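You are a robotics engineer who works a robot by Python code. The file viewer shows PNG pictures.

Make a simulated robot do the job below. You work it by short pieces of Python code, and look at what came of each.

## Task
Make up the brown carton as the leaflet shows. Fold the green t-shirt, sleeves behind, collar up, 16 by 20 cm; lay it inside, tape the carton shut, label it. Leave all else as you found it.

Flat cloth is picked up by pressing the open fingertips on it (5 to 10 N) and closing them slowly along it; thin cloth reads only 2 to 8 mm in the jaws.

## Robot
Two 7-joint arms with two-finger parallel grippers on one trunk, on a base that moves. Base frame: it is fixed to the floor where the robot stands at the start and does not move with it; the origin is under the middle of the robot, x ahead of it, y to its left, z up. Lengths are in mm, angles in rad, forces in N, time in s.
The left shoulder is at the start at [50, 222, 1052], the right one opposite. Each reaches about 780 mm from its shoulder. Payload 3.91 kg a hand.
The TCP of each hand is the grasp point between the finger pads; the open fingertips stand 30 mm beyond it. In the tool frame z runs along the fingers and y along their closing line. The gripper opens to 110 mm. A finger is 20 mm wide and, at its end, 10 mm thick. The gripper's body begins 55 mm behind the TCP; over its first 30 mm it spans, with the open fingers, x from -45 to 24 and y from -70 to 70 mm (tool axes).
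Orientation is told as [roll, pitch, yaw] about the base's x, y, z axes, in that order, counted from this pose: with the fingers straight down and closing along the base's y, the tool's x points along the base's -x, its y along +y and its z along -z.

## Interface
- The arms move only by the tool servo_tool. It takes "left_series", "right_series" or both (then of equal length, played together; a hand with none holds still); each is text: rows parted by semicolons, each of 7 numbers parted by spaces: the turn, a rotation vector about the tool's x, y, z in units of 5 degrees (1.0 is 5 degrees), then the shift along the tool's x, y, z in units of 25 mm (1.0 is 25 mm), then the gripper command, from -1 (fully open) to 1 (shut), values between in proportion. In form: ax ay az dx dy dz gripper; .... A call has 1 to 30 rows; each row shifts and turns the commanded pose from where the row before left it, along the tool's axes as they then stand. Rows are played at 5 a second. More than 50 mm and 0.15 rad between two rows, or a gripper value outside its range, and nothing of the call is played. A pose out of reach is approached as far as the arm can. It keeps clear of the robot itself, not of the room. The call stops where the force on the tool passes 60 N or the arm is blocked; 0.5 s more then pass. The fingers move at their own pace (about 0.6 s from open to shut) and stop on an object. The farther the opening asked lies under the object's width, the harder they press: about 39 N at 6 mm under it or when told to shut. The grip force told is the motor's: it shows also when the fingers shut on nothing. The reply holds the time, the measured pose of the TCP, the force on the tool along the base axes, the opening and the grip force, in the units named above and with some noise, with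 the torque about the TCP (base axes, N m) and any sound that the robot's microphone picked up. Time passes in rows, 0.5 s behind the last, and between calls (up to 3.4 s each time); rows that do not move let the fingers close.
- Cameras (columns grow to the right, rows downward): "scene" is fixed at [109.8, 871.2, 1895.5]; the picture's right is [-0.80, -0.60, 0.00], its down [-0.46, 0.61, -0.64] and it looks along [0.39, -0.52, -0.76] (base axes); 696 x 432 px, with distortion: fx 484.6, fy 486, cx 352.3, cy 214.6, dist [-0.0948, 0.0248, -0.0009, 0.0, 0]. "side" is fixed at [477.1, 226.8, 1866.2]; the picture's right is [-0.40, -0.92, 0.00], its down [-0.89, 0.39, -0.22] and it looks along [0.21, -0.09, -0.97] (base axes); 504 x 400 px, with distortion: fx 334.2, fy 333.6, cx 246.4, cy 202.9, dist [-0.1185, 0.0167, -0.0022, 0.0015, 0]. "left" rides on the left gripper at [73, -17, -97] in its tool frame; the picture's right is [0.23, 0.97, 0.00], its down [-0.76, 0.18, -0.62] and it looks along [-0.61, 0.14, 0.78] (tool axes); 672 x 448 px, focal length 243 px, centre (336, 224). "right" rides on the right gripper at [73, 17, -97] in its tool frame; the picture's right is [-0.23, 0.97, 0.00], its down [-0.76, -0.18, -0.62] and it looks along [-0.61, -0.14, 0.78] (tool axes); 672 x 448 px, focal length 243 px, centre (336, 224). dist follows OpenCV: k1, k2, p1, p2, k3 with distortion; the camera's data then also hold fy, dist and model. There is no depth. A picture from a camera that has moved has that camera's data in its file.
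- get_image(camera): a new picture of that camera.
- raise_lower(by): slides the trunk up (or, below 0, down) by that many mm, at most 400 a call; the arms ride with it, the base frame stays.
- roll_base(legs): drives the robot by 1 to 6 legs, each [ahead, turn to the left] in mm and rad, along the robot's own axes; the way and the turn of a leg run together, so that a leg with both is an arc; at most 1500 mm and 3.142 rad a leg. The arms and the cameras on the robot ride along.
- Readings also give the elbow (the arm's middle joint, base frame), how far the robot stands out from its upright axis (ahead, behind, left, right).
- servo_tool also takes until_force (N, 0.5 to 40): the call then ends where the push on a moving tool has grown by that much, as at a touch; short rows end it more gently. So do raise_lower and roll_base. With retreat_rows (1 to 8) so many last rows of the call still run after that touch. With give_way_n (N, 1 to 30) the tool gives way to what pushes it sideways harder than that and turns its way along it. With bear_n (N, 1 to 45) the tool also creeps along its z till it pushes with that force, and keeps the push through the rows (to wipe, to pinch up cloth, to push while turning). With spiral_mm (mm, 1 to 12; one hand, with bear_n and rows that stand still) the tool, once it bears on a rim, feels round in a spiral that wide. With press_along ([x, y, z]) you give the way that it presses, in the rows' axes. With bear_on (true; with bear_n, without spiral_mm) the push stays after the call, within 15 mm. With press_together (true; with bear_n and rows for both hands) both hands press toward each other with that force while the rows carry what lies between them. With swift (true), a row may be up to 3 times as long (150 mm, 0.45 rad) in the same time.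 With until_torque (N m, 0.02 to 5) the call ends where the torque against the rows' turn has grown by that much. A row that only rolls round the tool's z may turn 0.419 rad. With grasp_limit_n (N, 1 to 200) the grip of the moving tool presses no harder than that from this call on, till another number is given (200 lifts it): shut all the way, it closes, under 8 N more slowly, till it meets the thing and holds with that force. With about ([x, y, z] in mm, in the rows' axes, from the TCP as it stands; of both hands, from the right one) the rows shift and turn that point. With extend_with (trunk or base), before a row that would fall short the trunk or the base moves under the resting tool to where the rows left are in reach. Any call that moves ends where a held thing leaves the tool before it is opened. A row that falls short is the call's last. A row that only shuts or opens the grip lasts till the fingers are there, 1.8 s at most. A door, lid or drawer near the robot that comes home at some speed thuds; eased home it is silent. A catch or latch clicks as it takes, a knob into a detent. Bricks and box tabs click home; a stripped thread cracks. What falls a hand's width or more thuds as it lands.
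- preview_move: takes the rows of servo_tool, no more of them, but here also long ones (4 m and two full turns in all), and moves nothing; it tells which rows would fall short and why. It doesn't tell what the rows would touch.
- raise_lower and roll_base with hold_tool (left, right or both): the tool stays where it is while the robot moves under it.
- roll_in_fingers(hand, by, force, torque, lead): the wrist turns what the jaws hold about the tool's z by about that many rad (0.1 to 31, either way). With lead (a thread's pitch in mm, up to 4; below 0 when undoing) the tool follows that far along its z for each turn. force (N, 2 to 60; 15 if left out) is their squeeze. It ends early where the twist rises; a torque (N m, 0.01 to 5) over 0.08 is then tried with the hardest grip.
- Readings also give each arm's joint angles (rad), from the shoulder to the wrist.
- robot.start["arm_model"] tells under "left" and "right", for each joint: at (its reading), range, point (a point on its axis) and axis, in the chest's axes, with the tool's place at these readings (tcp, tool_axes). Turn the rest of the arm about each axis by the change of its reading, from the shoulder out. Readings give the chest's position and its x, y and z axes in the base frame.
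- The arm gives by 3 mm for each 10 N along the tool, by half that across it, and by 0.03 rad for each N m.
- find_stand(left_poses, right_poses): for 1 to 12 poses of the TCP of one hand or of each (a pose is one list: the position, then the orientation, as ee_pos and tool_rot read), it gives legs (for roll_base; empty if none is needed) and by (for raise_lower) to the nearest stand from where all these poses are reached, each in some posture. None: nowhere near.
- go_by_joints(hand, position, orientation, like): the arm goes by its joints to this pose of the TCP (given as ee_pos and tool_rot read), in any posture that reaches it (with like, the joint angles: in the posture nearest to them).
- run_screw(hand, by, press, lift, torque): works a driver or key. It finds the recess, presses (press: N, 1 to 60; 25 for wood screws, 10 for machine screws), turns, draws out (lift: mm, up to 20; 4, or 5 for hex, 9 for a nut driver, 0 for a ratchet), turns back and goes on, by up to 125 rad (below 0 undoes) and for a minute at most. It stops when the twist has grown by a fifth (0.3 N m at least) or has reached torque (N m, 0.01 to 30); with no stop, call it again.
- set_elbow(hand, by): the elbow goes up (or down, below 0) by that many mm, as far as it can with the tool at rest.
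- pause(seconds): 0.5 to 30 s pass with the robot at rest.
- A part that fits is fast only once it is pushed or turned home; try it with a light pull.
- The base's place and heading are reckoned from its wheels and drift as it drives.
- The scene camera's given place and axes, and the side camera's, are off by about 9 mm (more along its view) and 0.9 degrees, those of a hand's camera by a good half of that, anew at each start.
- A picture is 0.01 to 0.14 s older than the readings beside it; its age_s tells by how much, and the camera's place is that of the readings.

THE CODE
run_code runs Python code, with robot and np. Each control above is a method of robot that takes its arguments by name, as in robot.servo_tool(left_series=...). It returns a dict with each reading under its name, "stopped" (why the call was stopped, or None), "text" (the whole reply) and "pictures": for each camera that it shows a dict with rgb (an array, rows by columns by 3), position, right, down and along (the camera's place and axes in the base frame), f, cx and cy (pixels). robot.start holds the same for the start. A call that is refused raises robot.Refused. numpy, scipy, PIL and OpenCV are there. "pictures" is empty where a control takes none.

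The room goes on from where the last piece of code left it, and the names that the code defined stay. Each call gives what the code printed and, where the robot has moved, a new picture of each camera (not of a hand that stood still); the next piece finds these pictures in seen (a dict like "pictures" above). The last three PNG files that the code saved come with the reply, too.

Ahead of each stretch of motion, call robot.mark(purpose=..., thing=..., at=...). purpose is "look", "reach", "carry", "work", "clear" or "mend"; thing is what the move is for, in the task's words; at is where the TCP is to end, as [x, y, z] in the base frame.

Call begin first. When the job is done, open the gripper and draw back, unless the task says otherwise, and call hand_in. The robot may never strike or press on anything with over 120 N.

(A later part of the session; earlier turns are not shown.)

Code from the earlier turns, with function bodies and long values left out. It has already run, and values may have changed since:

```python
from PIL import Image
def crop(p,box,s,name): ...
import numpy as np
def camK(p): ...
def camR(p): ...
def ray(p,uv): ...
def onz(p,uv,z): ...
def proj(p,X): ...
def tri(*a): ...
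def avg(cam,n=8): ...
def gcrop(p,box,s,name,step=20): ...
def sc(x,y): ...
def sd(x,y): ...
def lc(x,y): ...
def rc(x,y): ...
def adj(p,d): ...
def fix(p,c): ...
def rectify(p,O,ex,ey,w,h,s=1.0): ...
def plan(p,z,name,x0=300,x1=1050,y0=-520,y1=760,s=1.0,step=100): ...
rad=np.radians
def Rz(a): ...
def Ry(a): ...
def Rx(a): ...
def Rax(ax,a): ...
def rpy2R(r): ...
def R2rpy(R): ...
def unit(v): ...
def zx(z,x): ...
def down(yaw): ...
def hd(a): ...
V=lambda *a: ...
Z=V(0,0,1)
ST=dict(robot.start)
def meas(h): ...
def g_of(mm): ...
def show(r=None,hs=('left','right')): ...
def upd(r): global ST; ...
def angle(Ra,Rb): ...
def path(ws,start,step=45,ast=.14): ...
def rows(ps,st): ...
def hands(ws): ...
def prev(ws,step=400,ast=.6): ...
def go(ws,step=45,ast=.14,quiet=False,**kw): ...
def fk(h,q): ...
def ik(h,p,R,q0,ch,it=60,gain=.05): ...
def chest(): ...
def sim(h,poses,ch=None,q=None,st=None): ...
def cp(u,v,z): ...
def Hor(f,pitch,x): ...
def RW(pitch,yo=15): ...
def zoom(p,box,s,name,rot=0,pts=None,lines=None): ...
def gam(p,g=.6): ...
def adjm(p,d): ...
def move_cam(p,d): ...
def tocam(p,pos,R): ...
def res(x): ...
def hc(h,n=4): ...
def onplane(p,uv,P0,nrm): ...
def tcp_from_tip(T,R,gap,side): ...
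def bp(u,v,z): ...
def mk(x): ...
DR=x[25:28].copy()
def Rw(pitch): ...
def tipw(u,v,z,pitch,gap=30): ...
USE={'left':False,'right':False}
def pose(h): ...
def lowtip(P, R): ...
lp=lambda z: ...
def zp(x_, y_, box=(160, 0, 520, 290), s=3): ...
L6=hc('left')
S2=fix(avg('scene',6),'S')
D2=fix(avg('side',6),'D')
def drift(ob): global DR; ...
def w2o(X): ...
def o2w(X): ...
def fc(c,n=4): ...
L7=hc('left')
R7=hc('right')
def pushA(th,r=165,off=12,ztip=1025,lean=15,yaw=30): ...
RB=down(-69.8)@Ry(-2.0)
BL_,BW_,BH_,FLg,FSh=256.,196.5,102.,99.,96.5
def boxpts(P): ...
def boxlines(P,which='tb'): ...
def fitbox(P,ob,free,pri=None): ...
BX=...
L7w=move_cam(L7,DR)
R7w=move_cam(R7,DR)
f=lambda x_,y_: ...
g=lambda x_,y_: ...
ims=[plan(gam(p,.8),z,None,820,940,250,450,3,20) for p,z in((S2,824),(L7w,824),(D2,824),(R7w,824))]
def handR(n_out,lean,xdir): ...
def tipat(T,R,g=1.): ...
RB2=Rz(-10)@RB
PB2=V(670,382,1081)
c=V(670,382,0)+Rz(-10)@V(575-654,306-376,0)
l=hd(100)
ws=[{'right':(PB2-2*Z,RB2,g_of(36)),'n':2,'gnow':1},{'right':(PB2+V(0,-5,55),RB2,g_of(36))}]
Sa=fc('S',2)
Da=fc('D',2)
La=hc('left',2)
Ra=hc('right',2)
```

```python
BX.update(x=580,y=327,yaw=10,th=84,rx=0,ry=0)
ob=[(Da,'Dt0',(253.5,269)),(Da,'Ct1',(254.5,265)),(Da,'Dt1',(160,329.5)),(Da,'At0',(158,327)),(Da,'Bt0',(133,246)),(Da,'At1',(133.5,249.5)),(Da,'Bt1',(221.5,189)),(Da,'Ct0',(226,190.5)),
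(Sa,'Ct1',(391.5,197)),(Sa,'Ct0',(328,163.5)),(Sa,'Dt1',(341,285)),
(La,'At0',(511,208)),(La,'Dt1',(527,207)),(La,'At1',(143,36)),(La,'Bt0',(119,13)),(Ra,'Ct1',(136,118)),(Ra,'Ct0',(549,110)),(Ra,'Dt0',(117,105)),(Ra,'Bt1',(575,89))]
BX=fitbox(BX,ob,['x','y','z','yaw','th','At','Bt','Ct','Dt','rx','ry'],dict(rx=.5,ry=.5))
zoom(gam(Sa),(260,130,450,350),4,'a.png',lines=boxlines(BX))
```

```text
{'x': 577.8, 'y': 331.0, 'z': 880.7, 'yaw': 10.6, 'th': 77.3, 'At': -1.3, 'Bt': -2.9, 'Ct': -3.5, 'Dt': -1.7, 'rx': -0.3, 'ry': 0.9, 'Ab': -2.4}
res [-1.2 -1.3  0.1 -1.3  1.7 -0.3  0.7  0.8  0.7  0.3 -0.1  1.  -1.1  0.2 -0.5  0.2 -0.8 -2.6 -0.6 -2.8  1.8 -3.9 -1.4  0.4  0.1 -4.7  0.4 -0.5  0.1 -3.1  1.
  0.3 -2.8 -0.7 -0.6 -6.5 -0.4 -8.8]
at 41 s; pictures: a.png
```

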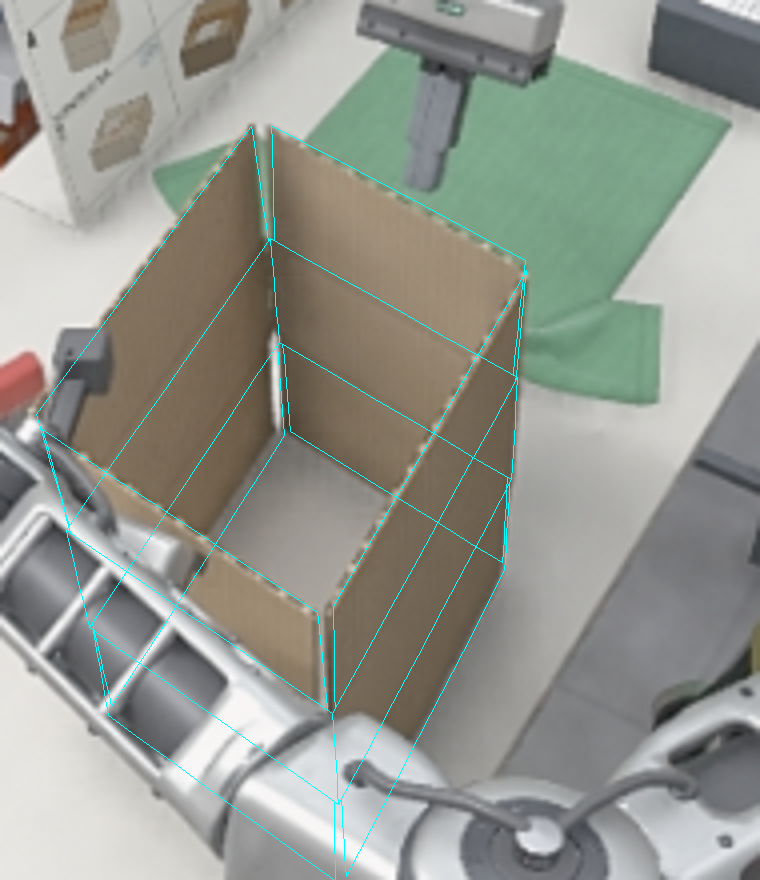

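```python
def flap_push(P,k,phi,d=0,rho=70,lean=25,gapmm=0,xin=1,extra=0):
    """closed fingertips on the outer face of top flap k of box P, folded by phi; d along the hinge"""
    o=boxpts(P);a,b=o[k+'th0'],o[k+'th1'];e=unit(b-a);inn=np.cross(e,Z)
    dirf=Z*np.cos(rad(phi))+inn*np.sin(rad(phi));nout=-inn*np.cos(rad(phi))+Z*np.sin(rad(phi))
    R=handR(-inn,lean,inn*xin)
    T=(a+b)/2+d*e+rho*dirf+nout*(1.6+extra+10*abs(R[:,0]@nout))
    return tipat(T,R)
def B_(**k): return {**BX,'rx':0,'ry':0,'z':878.5,**k}
def sf(phi,th,yaw,d,lean,extra=0,rho=70): P=B_(th=th,yaw=yaw); return {'left':flap_push(P,'A',phi,-d,rho,lean,extra=extra),'right':flap_push(P,'C',phi,-d,rho,lean,extra=extra)}
print(sf(0,77.3,10.6,35,28))
robot.mark(purpose='work',thing='brown carton',at=[float(v) for v in sf(60,90,6,35,26)['right'][0]])
r=go([sf(-2,77.3,10.6,35,28,6),{**sf(2,79,10,35,28),'n':2},{**sf(10,87,7.5,35,28),'n':2},sf(20,90,6.5,35,28),sf(33,90,6.5,35,27),sf(46,90,6.5,35,26),sf(60,90,6.5,35,25)])
Sa=fc('S',2);Da=fc('D',2)
zoom(gam(Da),(110,170,310,340),4,'a.png',lines=boxlines(B_(th=90,yaw=6.5,At=60,Ct=60),'t'))
```

```text
{'left': (array([ 520.2,  481.7, 1075.2]), array([[-0. , -1. , -0. ],
       [-0.9,  0. , -0.5],
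       [ 0.5,  0. , -0.9]]), 1.0), 'right': (array([ 635.5,  180.3, 1075.2]), array([[ 0. ,  1. ,  0. ],
       [ 0.9, -0. ,  0.5],
       [ 0.5, -0. , -0.9]]), 1.0)}
t 43.3 stopped: None base [227.6, 130.8, 0.519] chest [223.7, 129.9, 1202.5]
left [ 534.   407.3 1043.8] rpy [ 0.3 25.1 96.6] F [1.  2.2 1.2] M [-0.15, 0.24, 0.0] gap 0.0 gf 30.2 q [1.9, 0.67, -1.95, 1.8, -0.96, 1.12, -1.06] elb [272.0, 612.0, 1274.0]
right [ 622.1  255.7 1042.4] rpy [  0.2  25.  -83.3] F [-1.1 -1.7 -0.6] M [0.33, -0.28, -0.23] gap 0.0 gf 29.7 q [1.89, 0.81, -1.9, 2.08, -1.46, 0.95, 0.08] elb [662.0, -107.0, 1265.0]
  >> left joints allow a turn about the tool's z of: [2.094, -4.538] | right joints allow a turn about the tool's z of: [2.967, -2.967]
  rows 10 / 10 err {'left': [0.9, 0.3], 'right': [1.0, 0.2]}
at 43 s; pictures: scene, right, left, side, a.png
```

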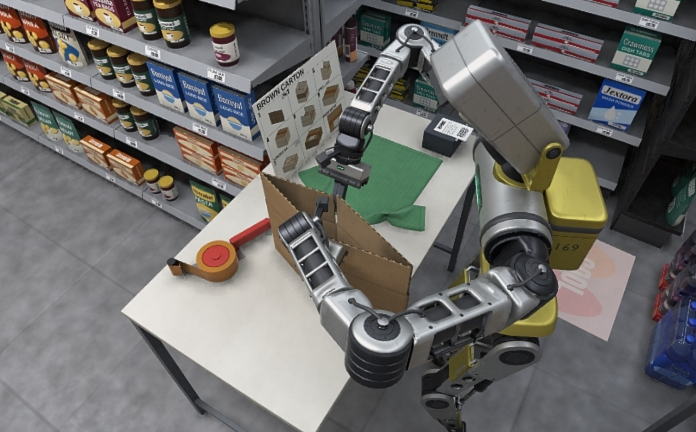

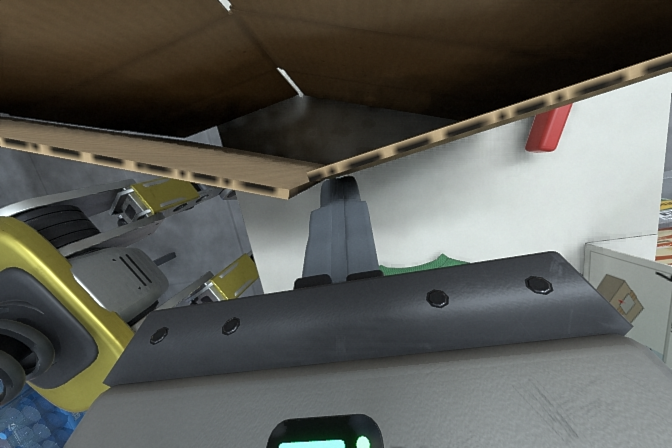

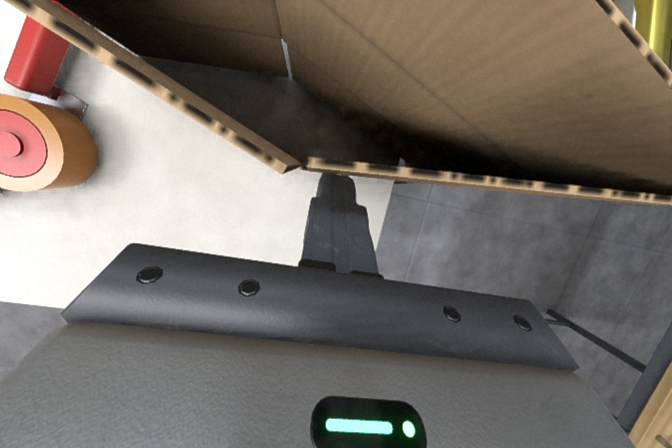

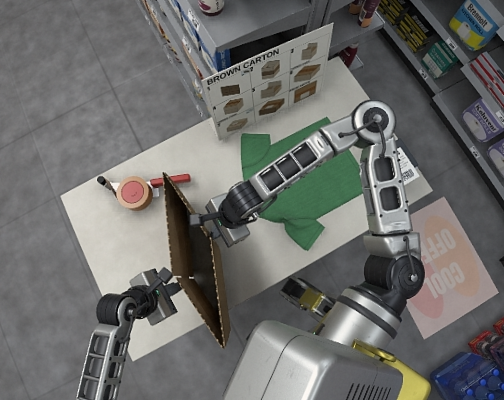

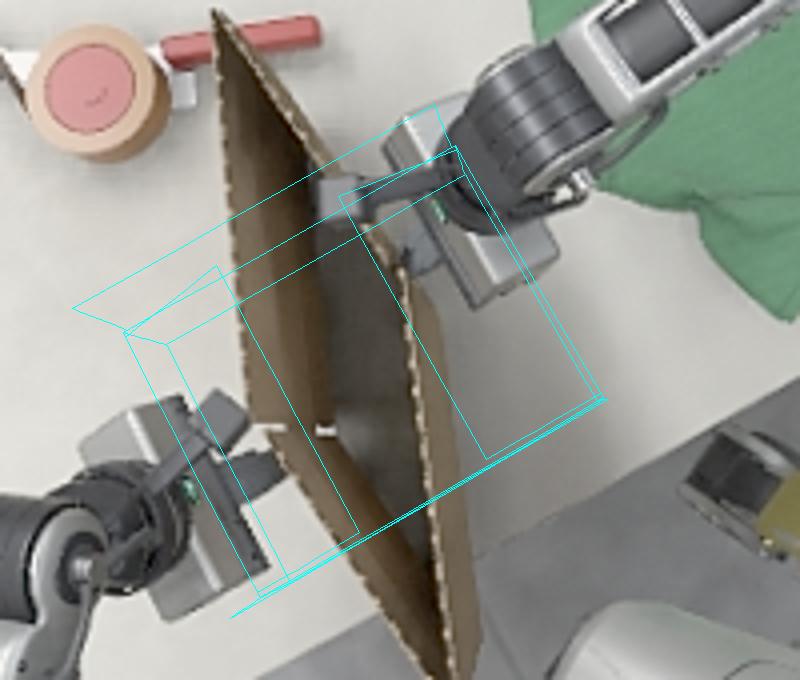

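```python
La=hc('left',2);Ra=hc('right',2)
BX.update(yaw=75,th=28,At=0,Ct=0,Bt=0,Dt=0)
ob=[(Da,'Bt1',(163,174)),(Da,'Bt0',(173,275)),(Da,'At1',(176,279)),(Da,'Dt1',(223,348)),(Da,'Dt0',(211,237)),(Sa,'Bt1',(262,174)),(Sa,'Dt1',(411,264)),(Sa,'Dt0',(343,200)),
(La,'At1',(309,161)),(La,'Bt0',(286,170)),(Ra,'Dt0',(289,194)),(Ra,'Ct1',(309,177))]
BX=fitbox(BX,ob,['x','y','z','yaw','th','At','Bt','Ct','Dt','rx','ry'],dict(rx=.5,ry=.5,At=4,Bt=4,Ct=4,Dt=4))
o=boxpts(BX);print({k:o[k] for k in('ABu','BCu','CDu','DAu')})
zoom(gam(Sa),(230,130,450,350),4,'a.png',lines=boxlines(BX))
```

```text
{'x': 582.7, 'y': 330.1, 'z': 877.2, 'yaw': 74.2, 'th': 27.8, 'At': 1.7, 'Bt': -1.6, 'Ct': 0.8, 'Dt': -2.3, 'rx': 0.2, 'ry': 0.9, 'Ab': -2.4}
res [ 0.7  0.4 -0.2  0.1  0.1 -2.1  1.2 -1.7 -0.4  0.6  0.2 -0.9  1.3  0.7 -4.8 -5.   0.   0.1 -0.1  0.1 -0.  -0.1 -0.1  0. ]
{'ABu': array([556.3, 386.9, 978.6]), 'BCu': array([802.7, 317.4, 977.8]), 'CDu': array([610.5, 276.3, 979.8]), 'DAu': array([364.2, 345.8, 980.5])}
at 43 s; pictures: a.png
```

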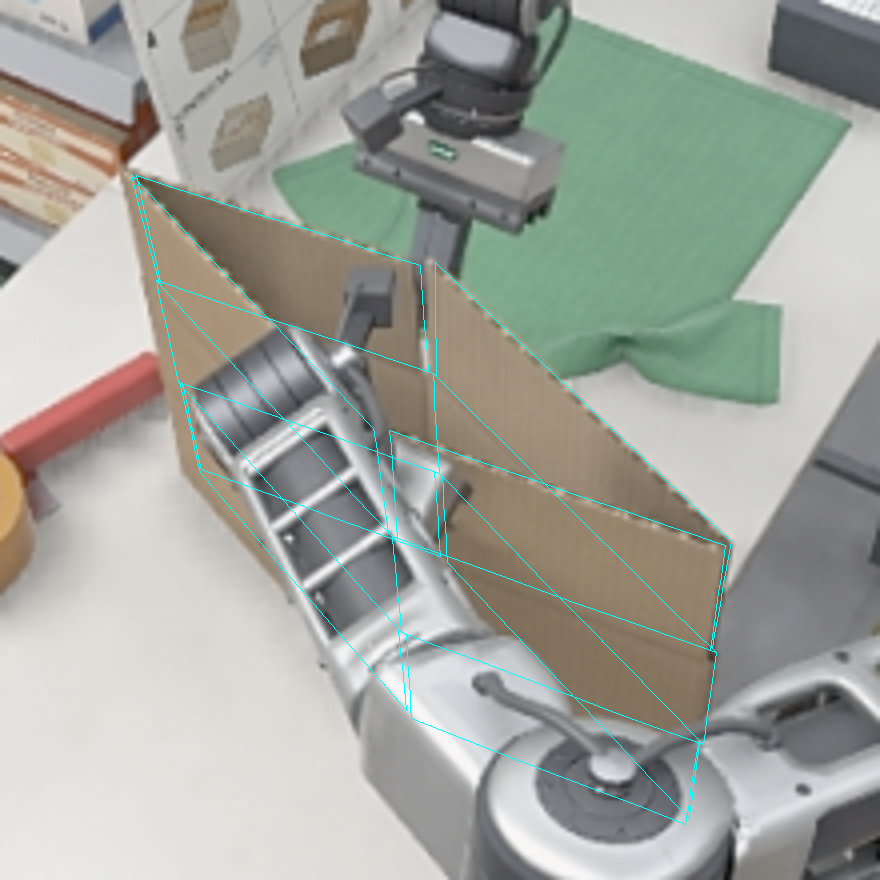

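```python
robot.mark(purpose='mend',thing='brown carton',at=[665,250,1135])
l=hd(101)
r=go([{'left':(V(527,440,1060),handR(l,22,-l),1.),'right':(V(629,223,1060),handR(-l,22,l),1.),'n':2},
      {'left':(V(518,450,1125),Rax(hd(11),-14)@down(70),g_of(20)),'right':(V(638,213,1125),Rax(hd(11),14)@down(-55),g_of(20))},
      {'left':(V(500,425,1138),down(14),g_of(50)),'right':(V(664,238,1138),down(14),g_of(50))}])
Sa=fc('S',2);Da=fc('D',2);La=hc('left',2);Ra=hc('right',2)
gcrop(gam(Da),(110,170,310,350),4,'a.png',10)
```

```text
t 46.7 stopped: None base [227.6, 130.8, 0.519] chest [223.9, 129.8, 1203.3]
left [ 499.8  424.8 1137.8] rpy [ 0.   0.  13.8] F [0.9 1.2 0.8] M [-0.23, 0.21, -0.02] gap 50.5 gf 0.0 q [2.09, 0.63, -1.77, 1.9, -1.14, 1.55, -2.2] elb [267.0, 596.0, 1325.0]
right [ 664.4  237.6 1138. ] rpy [ 0.   0.3 14. ] F [-1.9  0.9 -1.1] M [-0.05, -0.27, -0.15] gap 50.2 gf 0.1 q [1.98, 0.6, -1.69, 1.7, -1.22, 1.64, -1.77] elb [660.0, -50.0, 1302.0]
  >> left joints allow a turn about the tool's z of: [0.873, -5.585] | right joints allow a turn about the tool's z of: [5.061, -1.222]
  rows 15 / 15 err {'left': [0.3, 0.2], 'right': [0.6, 0.3]}
at 47 s; pictures: scene, right, left, side, a.png
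```

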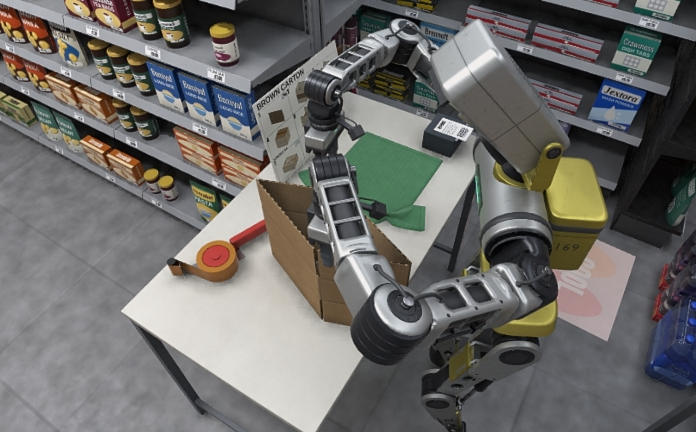

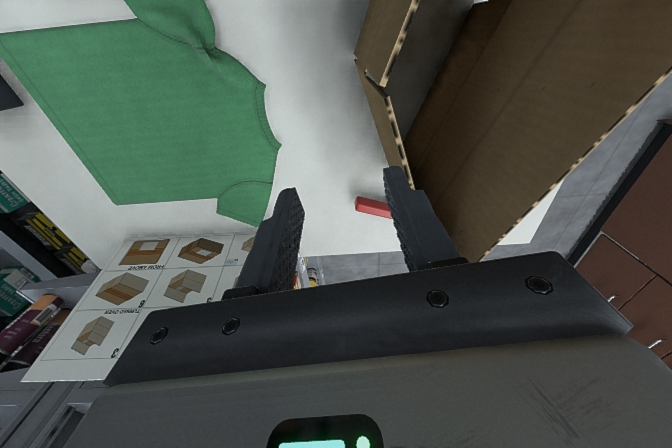

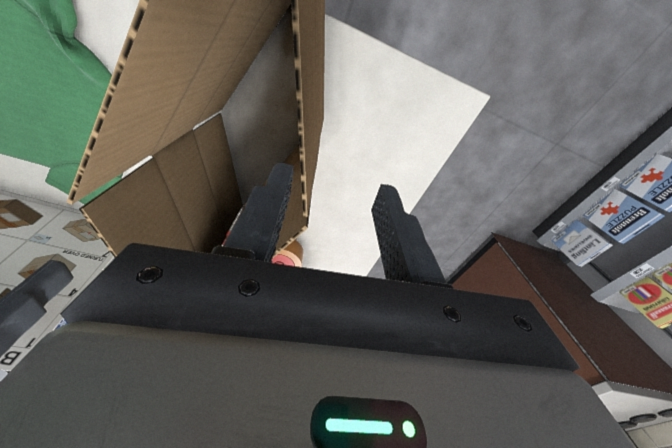

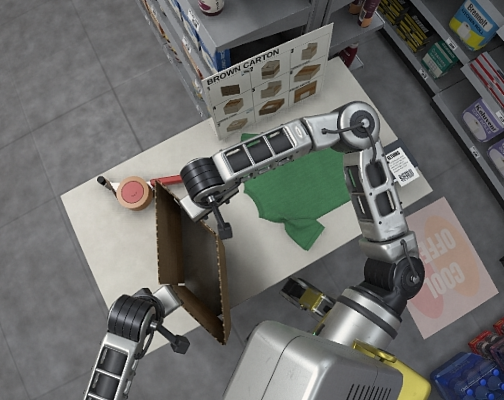

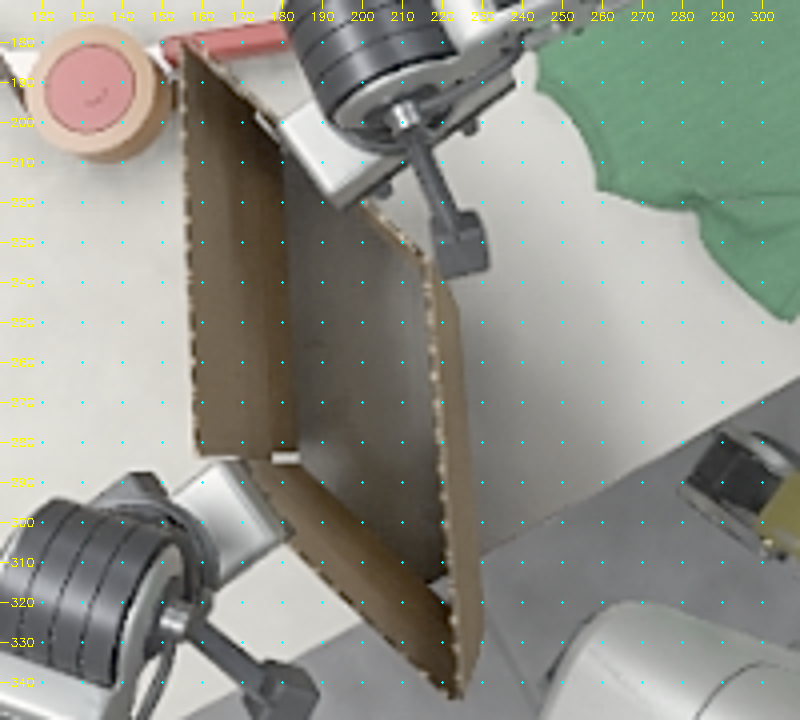

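```python
BX.update(yaw=70,th=40)
ob=[(Da,'Bt1',(154.5,179)),(Da,'Bt0',(158.5,283)),(Da,'Dt1',(224,344)),(Da,'Dt0',(216.5,237)),(Sa,'Bt1',(257.5,179)),(Sa,'Dt1',(410,264)),(Sa,'Bb0',(324,321)),
(La,'At1',(306,226)),(La,'Dt0',(71,201)),(La,'Ct1',(82,208)),(Ra,'Dt0',(382,86)),(Ra,'Ct1',(387,97))]
BX=fitbox(BX,ob,['x','y','z','yaw','th','At','Bt','Ct','Dt','rx','ry'],dict(rx=.5,ry=.5,At=4,Bt=4,Ct=4,Dt=4))
def gripflap(P,k,phi=0,d=0,depth=36,gap=0,xs=1):
    """hand straddling top flap k (folded by phi), fingertips depth mm below its edge; tool x along xs * hinge direction"""
    o=boxpts(P);a,b=o[k+'th0'],o[k+'th1'];e=unit(b-a);inn=np.cross(e,Z)
    dirf=Z*np.cos(rad(phi))+inn*np.sin(rad(phi));F=FSh if k in 'AC' else FLg
    R=zx(-dirf,e*xs);return ((a+b)/2+d*e+(F-depth+28)*dirf,R,g_of(gap))
gl=gripflap(B_(),'A',xs=-1,gap=50);gr=gripflap(B_(),'C',xs=1,gap=50);print(gl[0],np.degrees(R2rpy(gl[1])),gr[0],np.degrees(R2rpy(gr[1])))
def sq(th,nA=100,c=V(585,332,0),phiA=0,z=879.5):
    P=B_(th=th,yaw=nA-th,x=c[0],y=c[1],z=z);return {'left':gripflap(P,'A',phiA,xs=-1),'right':gripflap(P,'C',xs=1)}
ws=[{'left':gl,'right':gr},sq(65,105),sq(90),sq(118),sq(90),sq(90,phiA=15)]
prev(ws)
```

```text
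{'x': 582.4, 'y': 343.0, 'z': 879.4, 'yaw': 70.6, 'th': 43.4, 'At': 0.6, 'Bt': -2.1, 'Ct': 0.6, 'Dt': -2.0, 'rx': 0.5, 'ry': 0.4, 'Ab': -2.4}
res [ 1.4  1.7 -0.7 -0.2 -1.3 -1.4 -0.7 -3.8  0.2  0.7 -1.3 -2.6 -1.2 -2.3  0.  -7.6 -0.1 -0.  -0.2 -0.   0.  -1.   0.4  0.6]
[ 461.6  385.4 1069. ] [ 0.   0.  24.1] [ 703.2  300.6 1069. ] [ 0.   0.  24.1]
6 rows: every row is in reach
at 47 s; pictures: scene, side
```

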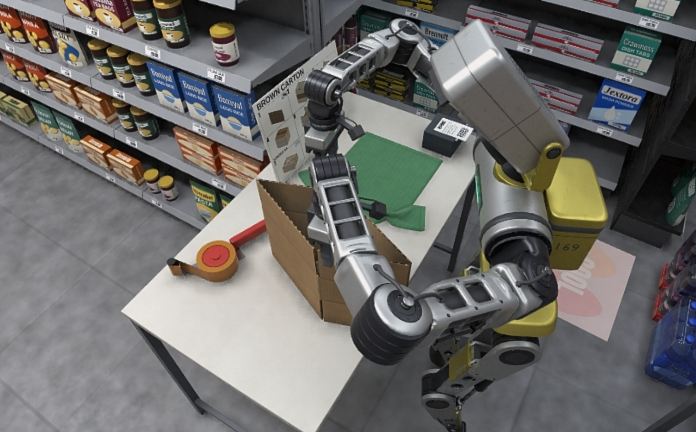

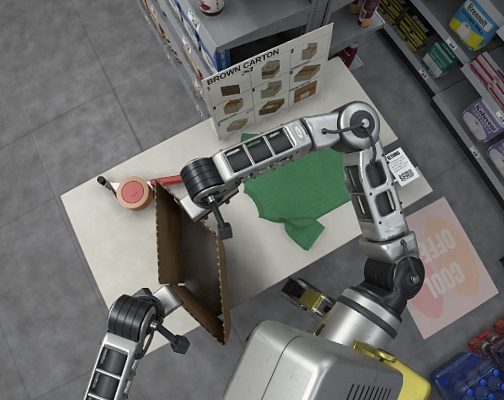

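```python
up=lambda t,dz:(t[0]+dz*Z,t[1],t[2])
robot.mark(purpose='reach',thing='brown carton',at=[float(v) for v in gr[0]])
r=go([{'left':up(gl,55),'right':up(gr,55)},{'left':gl,'right':gr},{'left':(None,None,1.),'right':(None,None,1.),'n':2,'gnow':1}])
if 2<ST['left_finger_gap']<5 and 2<ST['right_finger_gap']<5:
    robot.mark(purpose='work',thing='brown carton',at=[float(v) for v in sq(90)['right'][0]])
    r=go([sq(55,110,V(583,340,0)),sq(68,106,V(584,337,0)),sq(80,103),sq(92),sq(105),sq(118),sq(104),sq(90)])
Sa=fc('S',2);Da=fc('D',2)
BX=B_(th=90,yaw=10,x=585,y=332,At=0,Bt=0,Ct=0,Dt=0,Ab=0)
zoom(gam(Sa),(250,130,450,370),4,'a.png',lines=boxlines(BX))
```

```text
t 48.5 stopped: None base [227.6, 130.8, 0.519] chest [223.8, 129.8, 1202.4]
left [ 461.3  385.6 1068.7] rpy [ 0.2 -0.2 24.3] F [-1.2  1.9  2.5] M [-0.18, 0.1, 0.06] gap 2.7 gf 39.4 q [2.05, 0.62, -1.87, 2.15, -1.25, 1.36, -1.8] elb [274.0, 597.0, 1314.0]
right [ 703.6  300.6 1069.4] rpy [-0.1  0.  24.2] F [ 2.3  0.3 -0.3] M [-0.3, 0.03, -0.09] gap 2.7 gf 38.6 q [1.81, 0.4, -1.74, 1.41, -1.35, 1.54, -2.06] elb [666.0, 15.0, 1265.0]
  >> left joints allow a turn about the tool's z of: [1.222, -5.236] | right joints allow a turn about the tool's z of: [5.411, -0.873]
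  rows 6 / 6 err {'left': [0.5, 0.3], 'right': [0.6, 0.2]}
t 50.5 stopped: None base [227.5, 130.8, 0.519] chest [223.6, 130.0, 1202.3]
left [ 562.5  460.2 1069.1] rpy [0.9 0.2 9.9] F [-0.8  7.5  0.8] M [0.01, 0.24, -0.28] gap 2.7 gf 38.8 q [1.93, 0.52, -1.87, 1.65, -1.28, 1.45, -2.43] elb [308.0, 588.0, 1291.0]
right [ 606.2  204.3 1069.4] rpy [-0.9 -0.1  9.9] F [ 0.3 -5.9  0.5] M [-0.36, -0.11, -0.19] gap 2.7 gf 38.7 q [1.93, 0.7, -1.78, 2.05, -1.32, 1.49, -1.48] elb [663.0, -75.0, 1283.0]
  >> left joints allow a turn about the tool's z of: [0.524, -5.76] | right joints allow a turn about the tool's z of: [4.887, -1.571]
  rows 8 / 8 err {'left': [2.3, 0.9], 'right': [2.0, 0.9]}
at 51 s; pictures: scene, right, left, side, a.png
```

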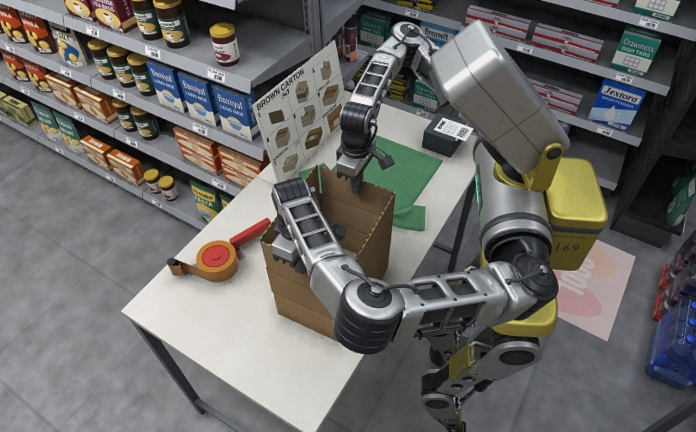

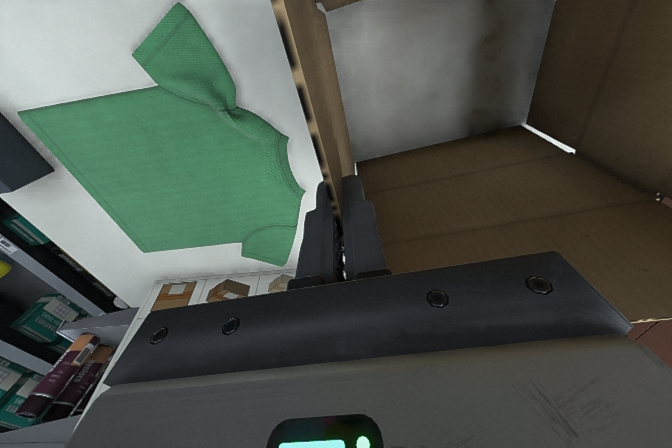

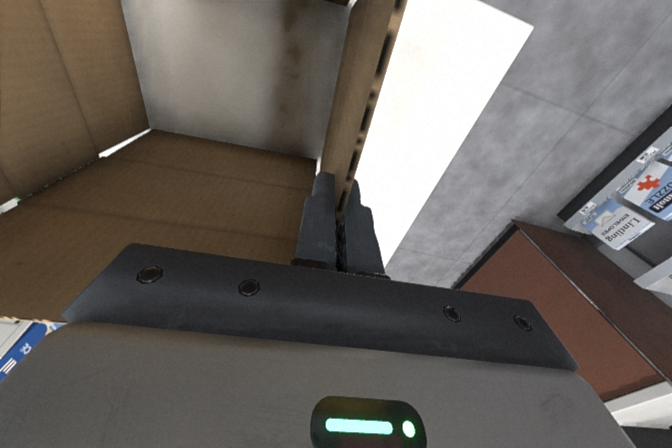

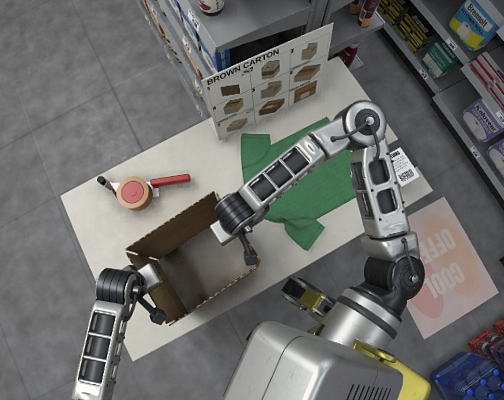

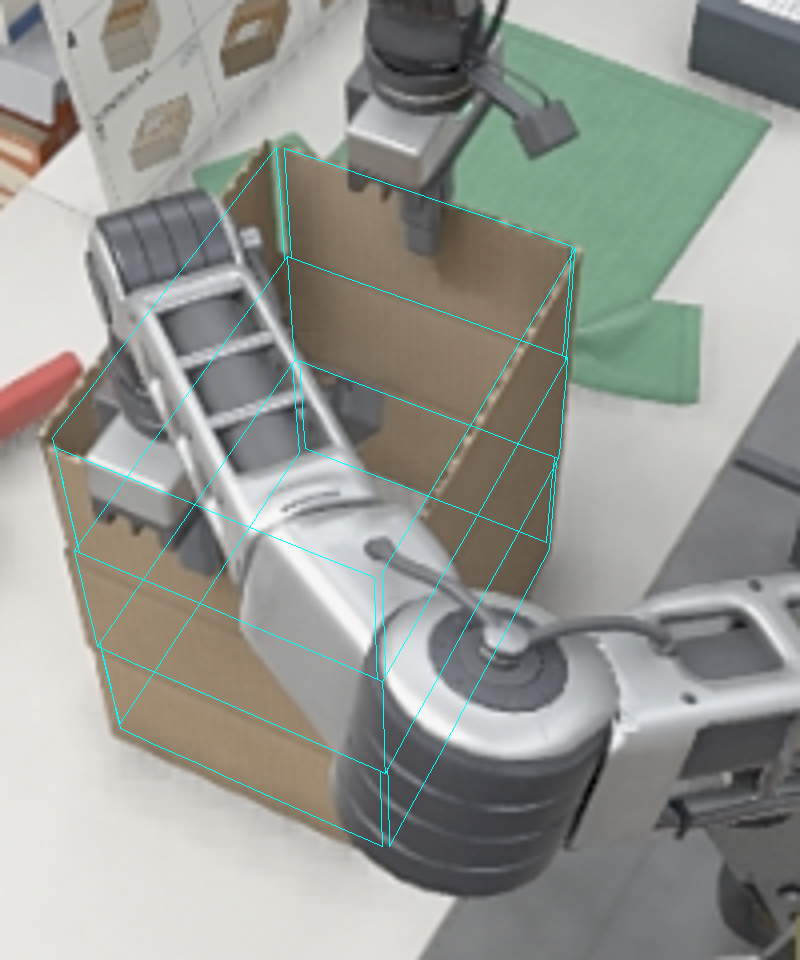

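```python
La=hc('left',3);Ra=hc('right',3)
def boxpts(P):
    L_,W_,H_=P.get('L',BL_),P.get('W',BW_),P.get('H',BH_)
    th=P.get('th',90.);l=V(0,1,0);dA=hd(90+th)
    AB=l*L_/2-dA*W_/2;BC=AB-l*L_;CD=BC+dA*W_;DA=AB+dA*W_
    walls={'A':(DA,AB,P.get('FS',FSh)),'B':(AB,BC,P.get('FL',FLg)),'C':(BC,CD,P.get('FS',FSh)),'D':(CD,DA,P.get('FL',FLg))};o={}
    for k,v in dict(AB=AB,BC=BC,CD=CD,DA=DA).items(): o[k+'l']=v;o[k+'u']=v+H_*Z
    for k,(a,b,f) in walls.items():
        e=unit(b-a);inn=np.cross(e,Z);m=P.get('m',3.3)
        for s,nm,z0 in((1,'t',H_),(-1,'b',0)):
            an=rad(P.get(k+nm,0.));d=s*Z*np.cos(an)+inn*np.sin(an)
            o[k+nm+'0']=a+m*e+z0*Z+f*d;o[k+nm+'1']=b-m*e+z0*Z+f*d
            o[k+nm+'h0']=a+m*e+z0*Z;o[k+nm+'h1']=b-m*e+z0*Z
    R=Rz(P['yaw'])@Ry(P.get('ry',0))@Rx(P.get('rx',0));c=V(P['x'],P['y'],P['z'])
    return {k:R@v+c for k,v in o.items()}
BX.update(L=260,W=198,H=102,z=878.5)
ob=[(Ra,'Bb0',(524,124.5)),(Ra,'ABl',(577,153.5)),(Ra,'ABu',(655,196)),(Ra,'Bb1',(357,162)),(La,'Bb1',(151,129)),(La,'BCl',(99,156.5)),(La,'BCu',(20,199.5)),(La,'Bb0',(316,159)),
(Sa,'Ct1',(394,191.5)),(Sa,'Ct0',(320.5,165.5)),(Sa,'Bt1',(317,165)),(Sa,'Bt0',(260,237)),(Sa,'Ab1',(277.5,313)),(Da,'Bt0',(126,251)),(Da,'Dt1',(170,326)),(Da,'Dt0',(257,265)),(Da,'Bt1',(215,193))]
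BX=fitbox(BX,ob,['x','y','z','yaw','th','L','W','H','Bt','Dt','Bb','rx','ry'],dict(rx=.5,ry=.5,Bt=4,Dt=4,Bb=3,L=5,W=5,H=4))
zoom(gam(Ra),(250,0,672,330),2.5,'a.png',lines=boxlines(BX))
```

```text
{'x': 583.4, 'y': 334.0, 'z': 886.4, 'yaw': 10.3, 'th': 88.6, 'At': 0.0, 'Bt': -0.3, 'Ct': 0.0, 'Dt': -2.4, 'rx': 0.4, 'ry': 0.0, 'Ab': 0.0, 'L': 258.4, 'W': 203.1, 'H': 93.7, 'Bb': 2.1}
res [-0.2  0.1 -1.7 -0.4  0.6 -0.1 -0.1 -0.3 -0.4 -0.3  0.6  0.4 -0.3 -0.1  1.   2.1 -0.4  0.8 -0.7  0.5  0.8  0.6  1.6  1.4  0.7 -2.7 -0.2 -1.9 -0.7 -0.   3.6
 -0.5 -1.1 -1. ]
at 51 s; pictures: a.png
```

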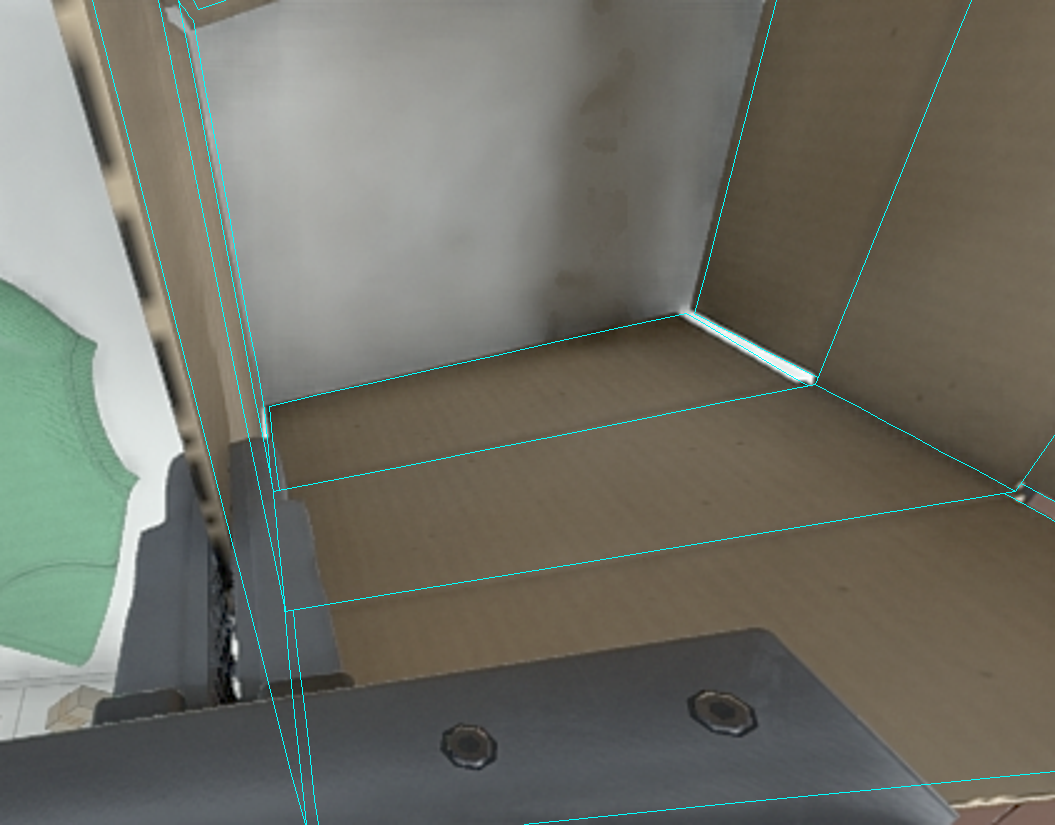

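```python
BL_,BW_,BH_,FLg,FSh=260.5,201.,102.,101.,99.
BX=dict(x=584.3,y=332.3,z=880.,yaw=10.,th=90.)
def fork(P,k,phi,lean,gap,rho=65,tilt=0,d=0,xs=None,extra=0):
    """outer pad's end edge on the outer face of top flap k; tool x toward the robot (xs) along the hinge"""
    o=boxpts(P);a,b=o[k+'th0'],o[k+'th1'];e=unit(b-a);inn=np.cross(e,Z)
    xs=xs or {'A':-1,'C':1}[k]
    dirf=Z*np.cos(rad(phi))+inn*np.sin(rad(phi));nout=-inn*np.cos(rad(phi))+Z*np.sin(rad(phi))
    R=handR(-inn,lean,e*xs);R=R@Ry(tilt)
    yo=R[:,1]*np.sign(R[:,1]@-inn)
    pen=max(0,-8*(yo@nout))+10*abs(R[:,0]@nout)
    T=(a+b)/2+d*e+rho*dirf+nout*(1.5+pen+extra)
    return (T-28*R[:,2]-gap/2*yo,R,g_of(gap) if gap>3 else 1.)
def both(phi,lean,gap,tilt=0,**k): return {'left':fork(BX,'A',phi,lean,gap,tilt=tilt,**k),'right':fork(BX,'C',phi,lean,gap,tilt=tilt,**k)}
print(both(0,0,3),both(90,20,3,12)['left'][1][:,2])
USE['left']=USE['right']=True
robot.mark(purpose='work',thing='brown carton',at=[float(v) for v in both(60,25,38,8)['right'][0]])
r=go([{**both(9,-9,3),'n':2},both(14,-6,12),both(20,0,22),both(28,8,32,2),both(38,16,38,4),both(49,23,40,6),both(60,27,40,8)])
USE['left']=USE['right']=False
```

```text
{'left': (array([ 561.7,  460.6, 1075. ]), array([[-1. , -0.2,  0. ],
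       [-0.2,  1. ,  0. ],
       [ 0. ,  0. , -1. ]]), 1.0), 'right': (array([ 606.9,  204. , 1075. ]), array([[-1. , -0.2,  0. ],
       [-0.2,  1. ,  0. ],
       [ 0. ,  0. , -1. ]]), 1.0)} [-0.1 -0.4 -0.9]
t 53.1 stopped: None base [227.5, 130.8, 0.519] chest [223.5, 129.8, 1201.8]
left [ 576.4  404.  1052.3] rpy [-26.8   7.1   6.7] F [-0.3  6.4  3.2] M [-0.18, 0.21, -0.06] gap 38.4 gf 1.6 q [1.71, 0.53, -1.71, 1.5, -0.98, 1.37, -2.62] elb [318.0, 595.0, 1236.0]
right [ 600.   263.5 1052.7] rpy [27.3  6.7 13.2] F [-0.2 -3.7  2.1] M [0.04, -0.21, -0.33] gap 41.4 gf 0.4 q [1.71, 0.82, -1.67, 2.04, -1.33, 1.06, -1.65] elb [668.0, -104.0, 1230.0]
  >> left joints allow a turn about the tool's z of: [0.349, -6.109] | right joints allow a turn about the tool's z of: [5.236, -1.396]
  rows 10 / 10 err {'left': [2.5, 0.5], 'right': [2.0, 0.6]}
at 53 s; pictures: scene, right, left, side
```

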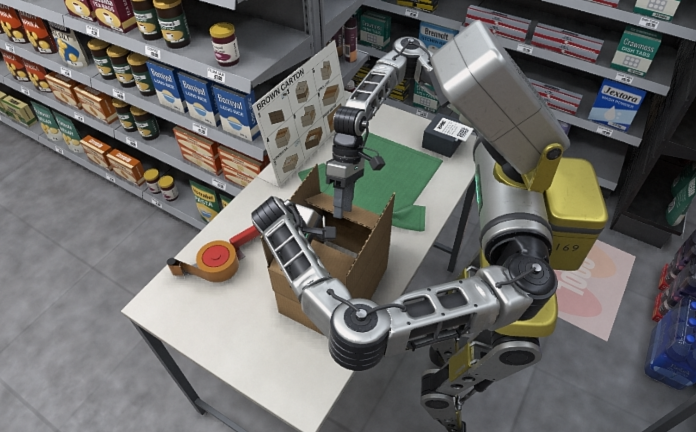

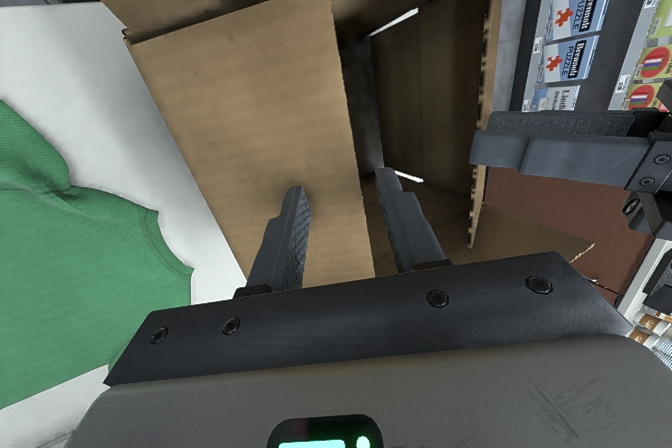

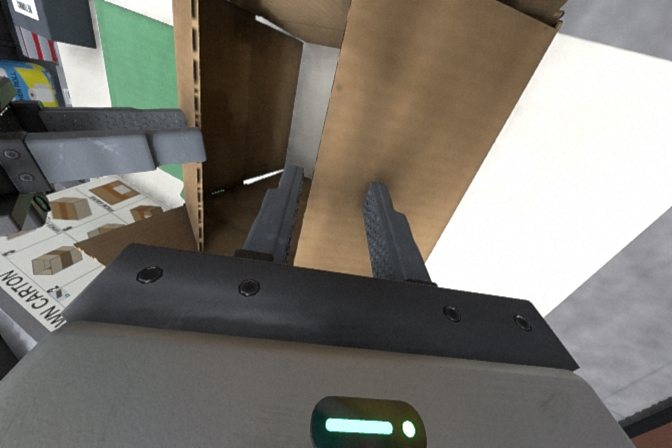

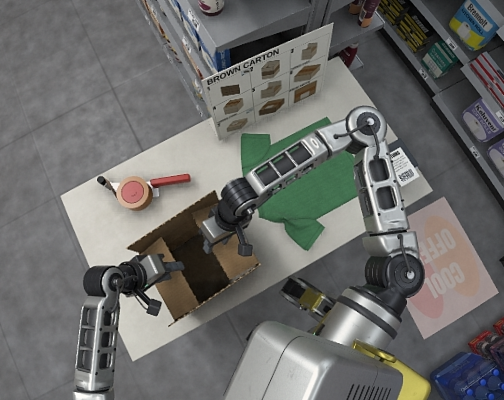

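```python
USE['left']=USE['right']=True
robot.mark(purpose='work',thing='brown carton',at=[float(v) for v in both(130,10,3,10)['right'][0]])
r=go([both(72,28,25,10),both(84,26,8,10),both(96,22,3,10),both(108,18,3,10),both(120,14,3,10),both(131,10,3,10)])
Sa=fc('S',2);Da=fc('D',2)
if not r['stopped']:
    r=go([both(112,15,3,10),both(95,20,3,10),both(75,24,3,10)])
USE['left']=USE['right']=False
La=hc('left',3);Ra=hc('right',3)
zoom(gam(Sa),(250,130,450,370),3,'a.png')
```

```text
t 54.8 stopped: None base [227.5, 130.8, 0.519] chest [223.6, 129.7, 1201.5]
left [576.6 408.2 974.7] rpy [-10.7   9.9   8.1] F [ 2.6 -1.6  3.5] M [-0.55, 0.11, -0.04] gap 0.0 gf 27.5 q [1.69, 0.39, -1.88, 1.47, -1.17, 1.34, -2.52] elb [352.0, 570.0, 1229.0]
right [601.9 258.  976. ] rpy [11.   9.7 12. ] F [-2.2  3.8  0.9] M [-0.02, -0.07, -0.26] gap 0.0 gf 30.3 q [1.64, 0.64, -1.79, 1.89, -1.4, 1.2, -1.62] elb [676.0, -52.0, 1214.0]
  >> left joints allow a turn about the tool's z of: [0.524, -5.76] | right joints allow a turn about the tool's z of: [5.061, -1.396]
  rows 6 / 6 err {'left': [3.0, 0.6], 'right': [3.6, 0.9]}
t 56.0 stopped: None base [227.6, 130.8, 0.519] chest [223.9, 129.8, 1201.2]
left [ 576.1  410.4 1029.2] rpy [-24.5   9.    5.7] F [1.5 3.9 1.5] M [-0.49, 0.26, -0.24] gap 0.0 gf 27.6 q [1.69, 0.5, -1.74, 1.46, -1.0, 1.39, -2.65] elb [326.0, 591.0, 1229.0]
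right [ 601.8  255.9 1029.5] rpy [24.3  9.  14.2] F [-0.4  0.3 -2.9] M [0.15, -0.01, -0.25] gap 0.0 gf 30.5 q [1.68, 0.8, -1.7, 2.0, -1.32, 1.09, -1.7] elb [669.0, -100.0, 1222.0]
  >> left joints allow a turn about the tool's z of: [0.349, -6.109] | right joints allow a turn about the tool's z of: [5.236, -1.222]
  rows 3 / 3 err {'left': [0.7, 0.3], 'right': [1.1, 0.2]}
at 56 s; pictures: scene, right, left, side, a.png
```

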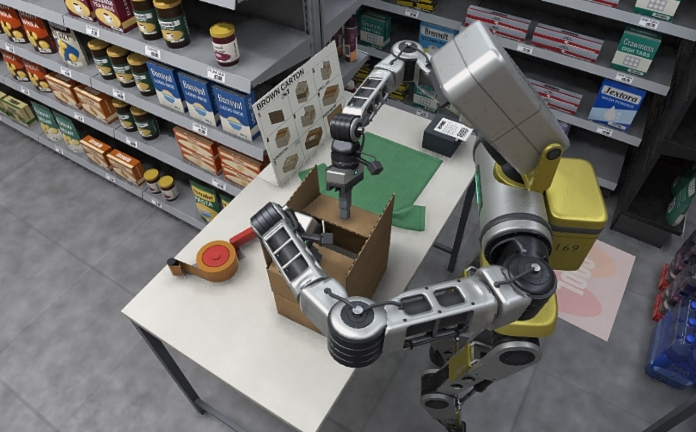

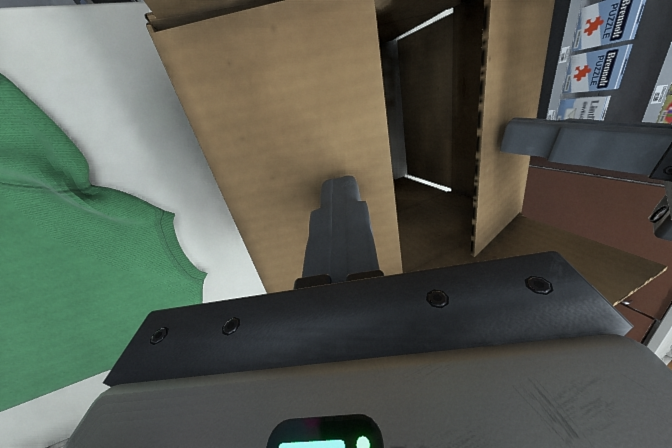

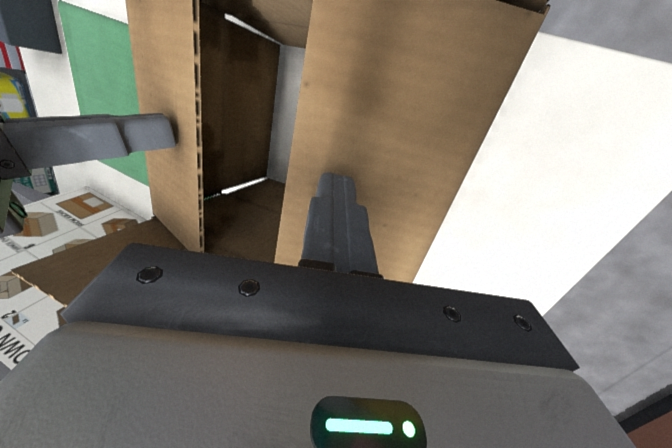

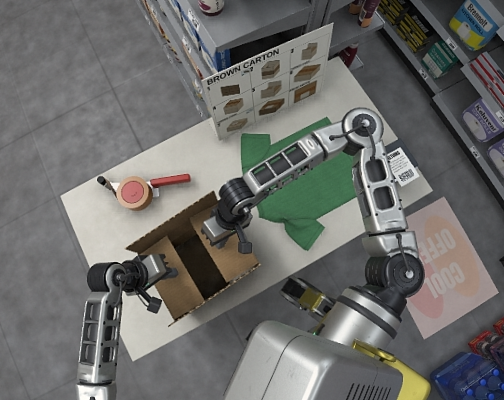

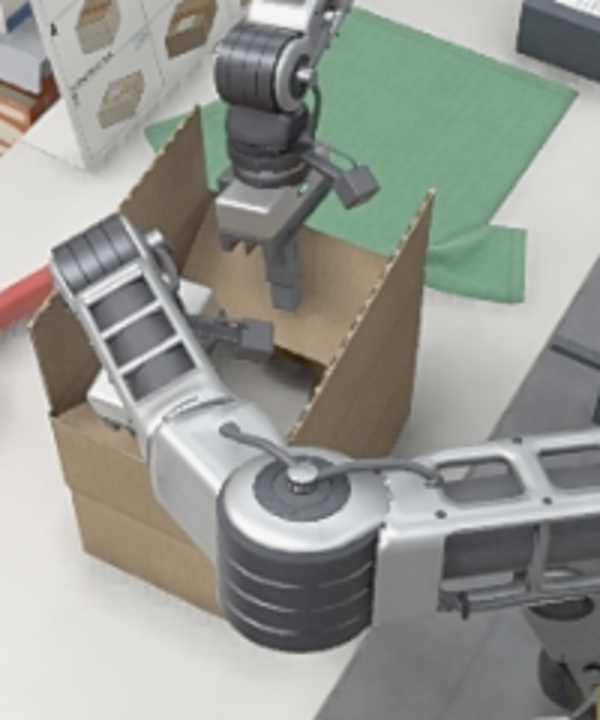

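```python
def bx(p,n,z,P=None):
    P=P or BX; return V(P['x'],P['y'],P['z']+BH_)+p*hd(P['yaw']+90)+n*hd(P['yaw'])+z*Z
def Rb(yaw,leanp=0,leann=0,P=None):
    """hand down with this yaw; wrist leaning toward +p and +n by these degrees"""
    P=P or BX; return Rax(hd(P['yaw']),-leanp)@Rax(hd(P['yaw']+90),leann)@down(yaw)
print(Rb(10,20,0)[:,2],Rb(10,0,20)[:,2])
RH=Rb(10,-4,10);RLb=Rb(30,25,5)
def longf(k,psi,p,R,rho=70,extra=0):
    s=1 if k=='B' else -1
    nout=s*hd(BX['yaw'])*np.cos(rad(psi))+Z*np.sin(rad(psi))
    sup=10*abs(R[:,0]@nout)+7*abs(R[:,1]@nout)
    return tipat(bx(p,s*(BW_/2-rho*np.sin(rad(psi))),3+rho*np.cos(rad(psi)))+nout*(1.5+sup+extra),R)
robot.mark(purpose='reach',thing='brown carton',at=[float(v) for v in longf('B',0,80,RLb,extra=12)[0]])
r=go([{'left':tipat(bx(85,15,85),Rb(16,24,8)),'right':tipat(bx(-45,-15,52),Rb(12,-15,10),g_of(50))},
      {'left':tipat(bx(90,70,128),Rb(25,25,6)),'right':tipat(bx(0,-40,52),RH,g_of(90))},
      {'left':tipat(bx(85,128,122),RLb),'right':tipat(bx(0,-40,20),RH,g_of(90))},
      {'left':longf('B',0,80,RLb,extra=12),'right':tipat(bx(0,-40,-4),RH,g_of(90)),'n':2}])
Sa=fc('S',2);zoom(gam(Sa),(250,130,450,370),3,'a.png')
```

```text
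[ 0.1 -0.3 -0.9] [-0.3 -0.1 -0.9]
t 58.4 stopped: None base [227.6, 130.8, 0.519] chest [223.8, 129.8, 1202.5]
left [ 694.5  445.5 1080.2] rpy [-22.2  12.8  26.5] F [ 1.2  1.9 -0.3] M [-0.31, 0.29, -0.05] gap 0.0 gf 27.9 q [1.7, 0.08, -1.71, 0.57, -0.95, 1.63, -2.65] elb [410.0, 498.0, 1238.0]
right [ 550.7  324.8 1005.4] rpy [ 4.2 10.  10.3] F [ 0.1 -0.5  2.8] M [-0.18, -0.06, -0.15] gap 90.4 gf 0.6 q [1.73, 0.31, -1.79, 1.73, -1.28, 1.28, -1.44] elb [663.0, 44.0, 1244.0]
  >> left joints allow a turn about the tool's z of: [0.349, -5.76] | right joints allow a turn about the tool's z of: [5.061, -1.571]
  rows 8 / 8 err {'left': [0.6, 0.2], 'right': [0.8, 0.4]}
at 58 s; pictures: scene, right, left, side, a.png
```

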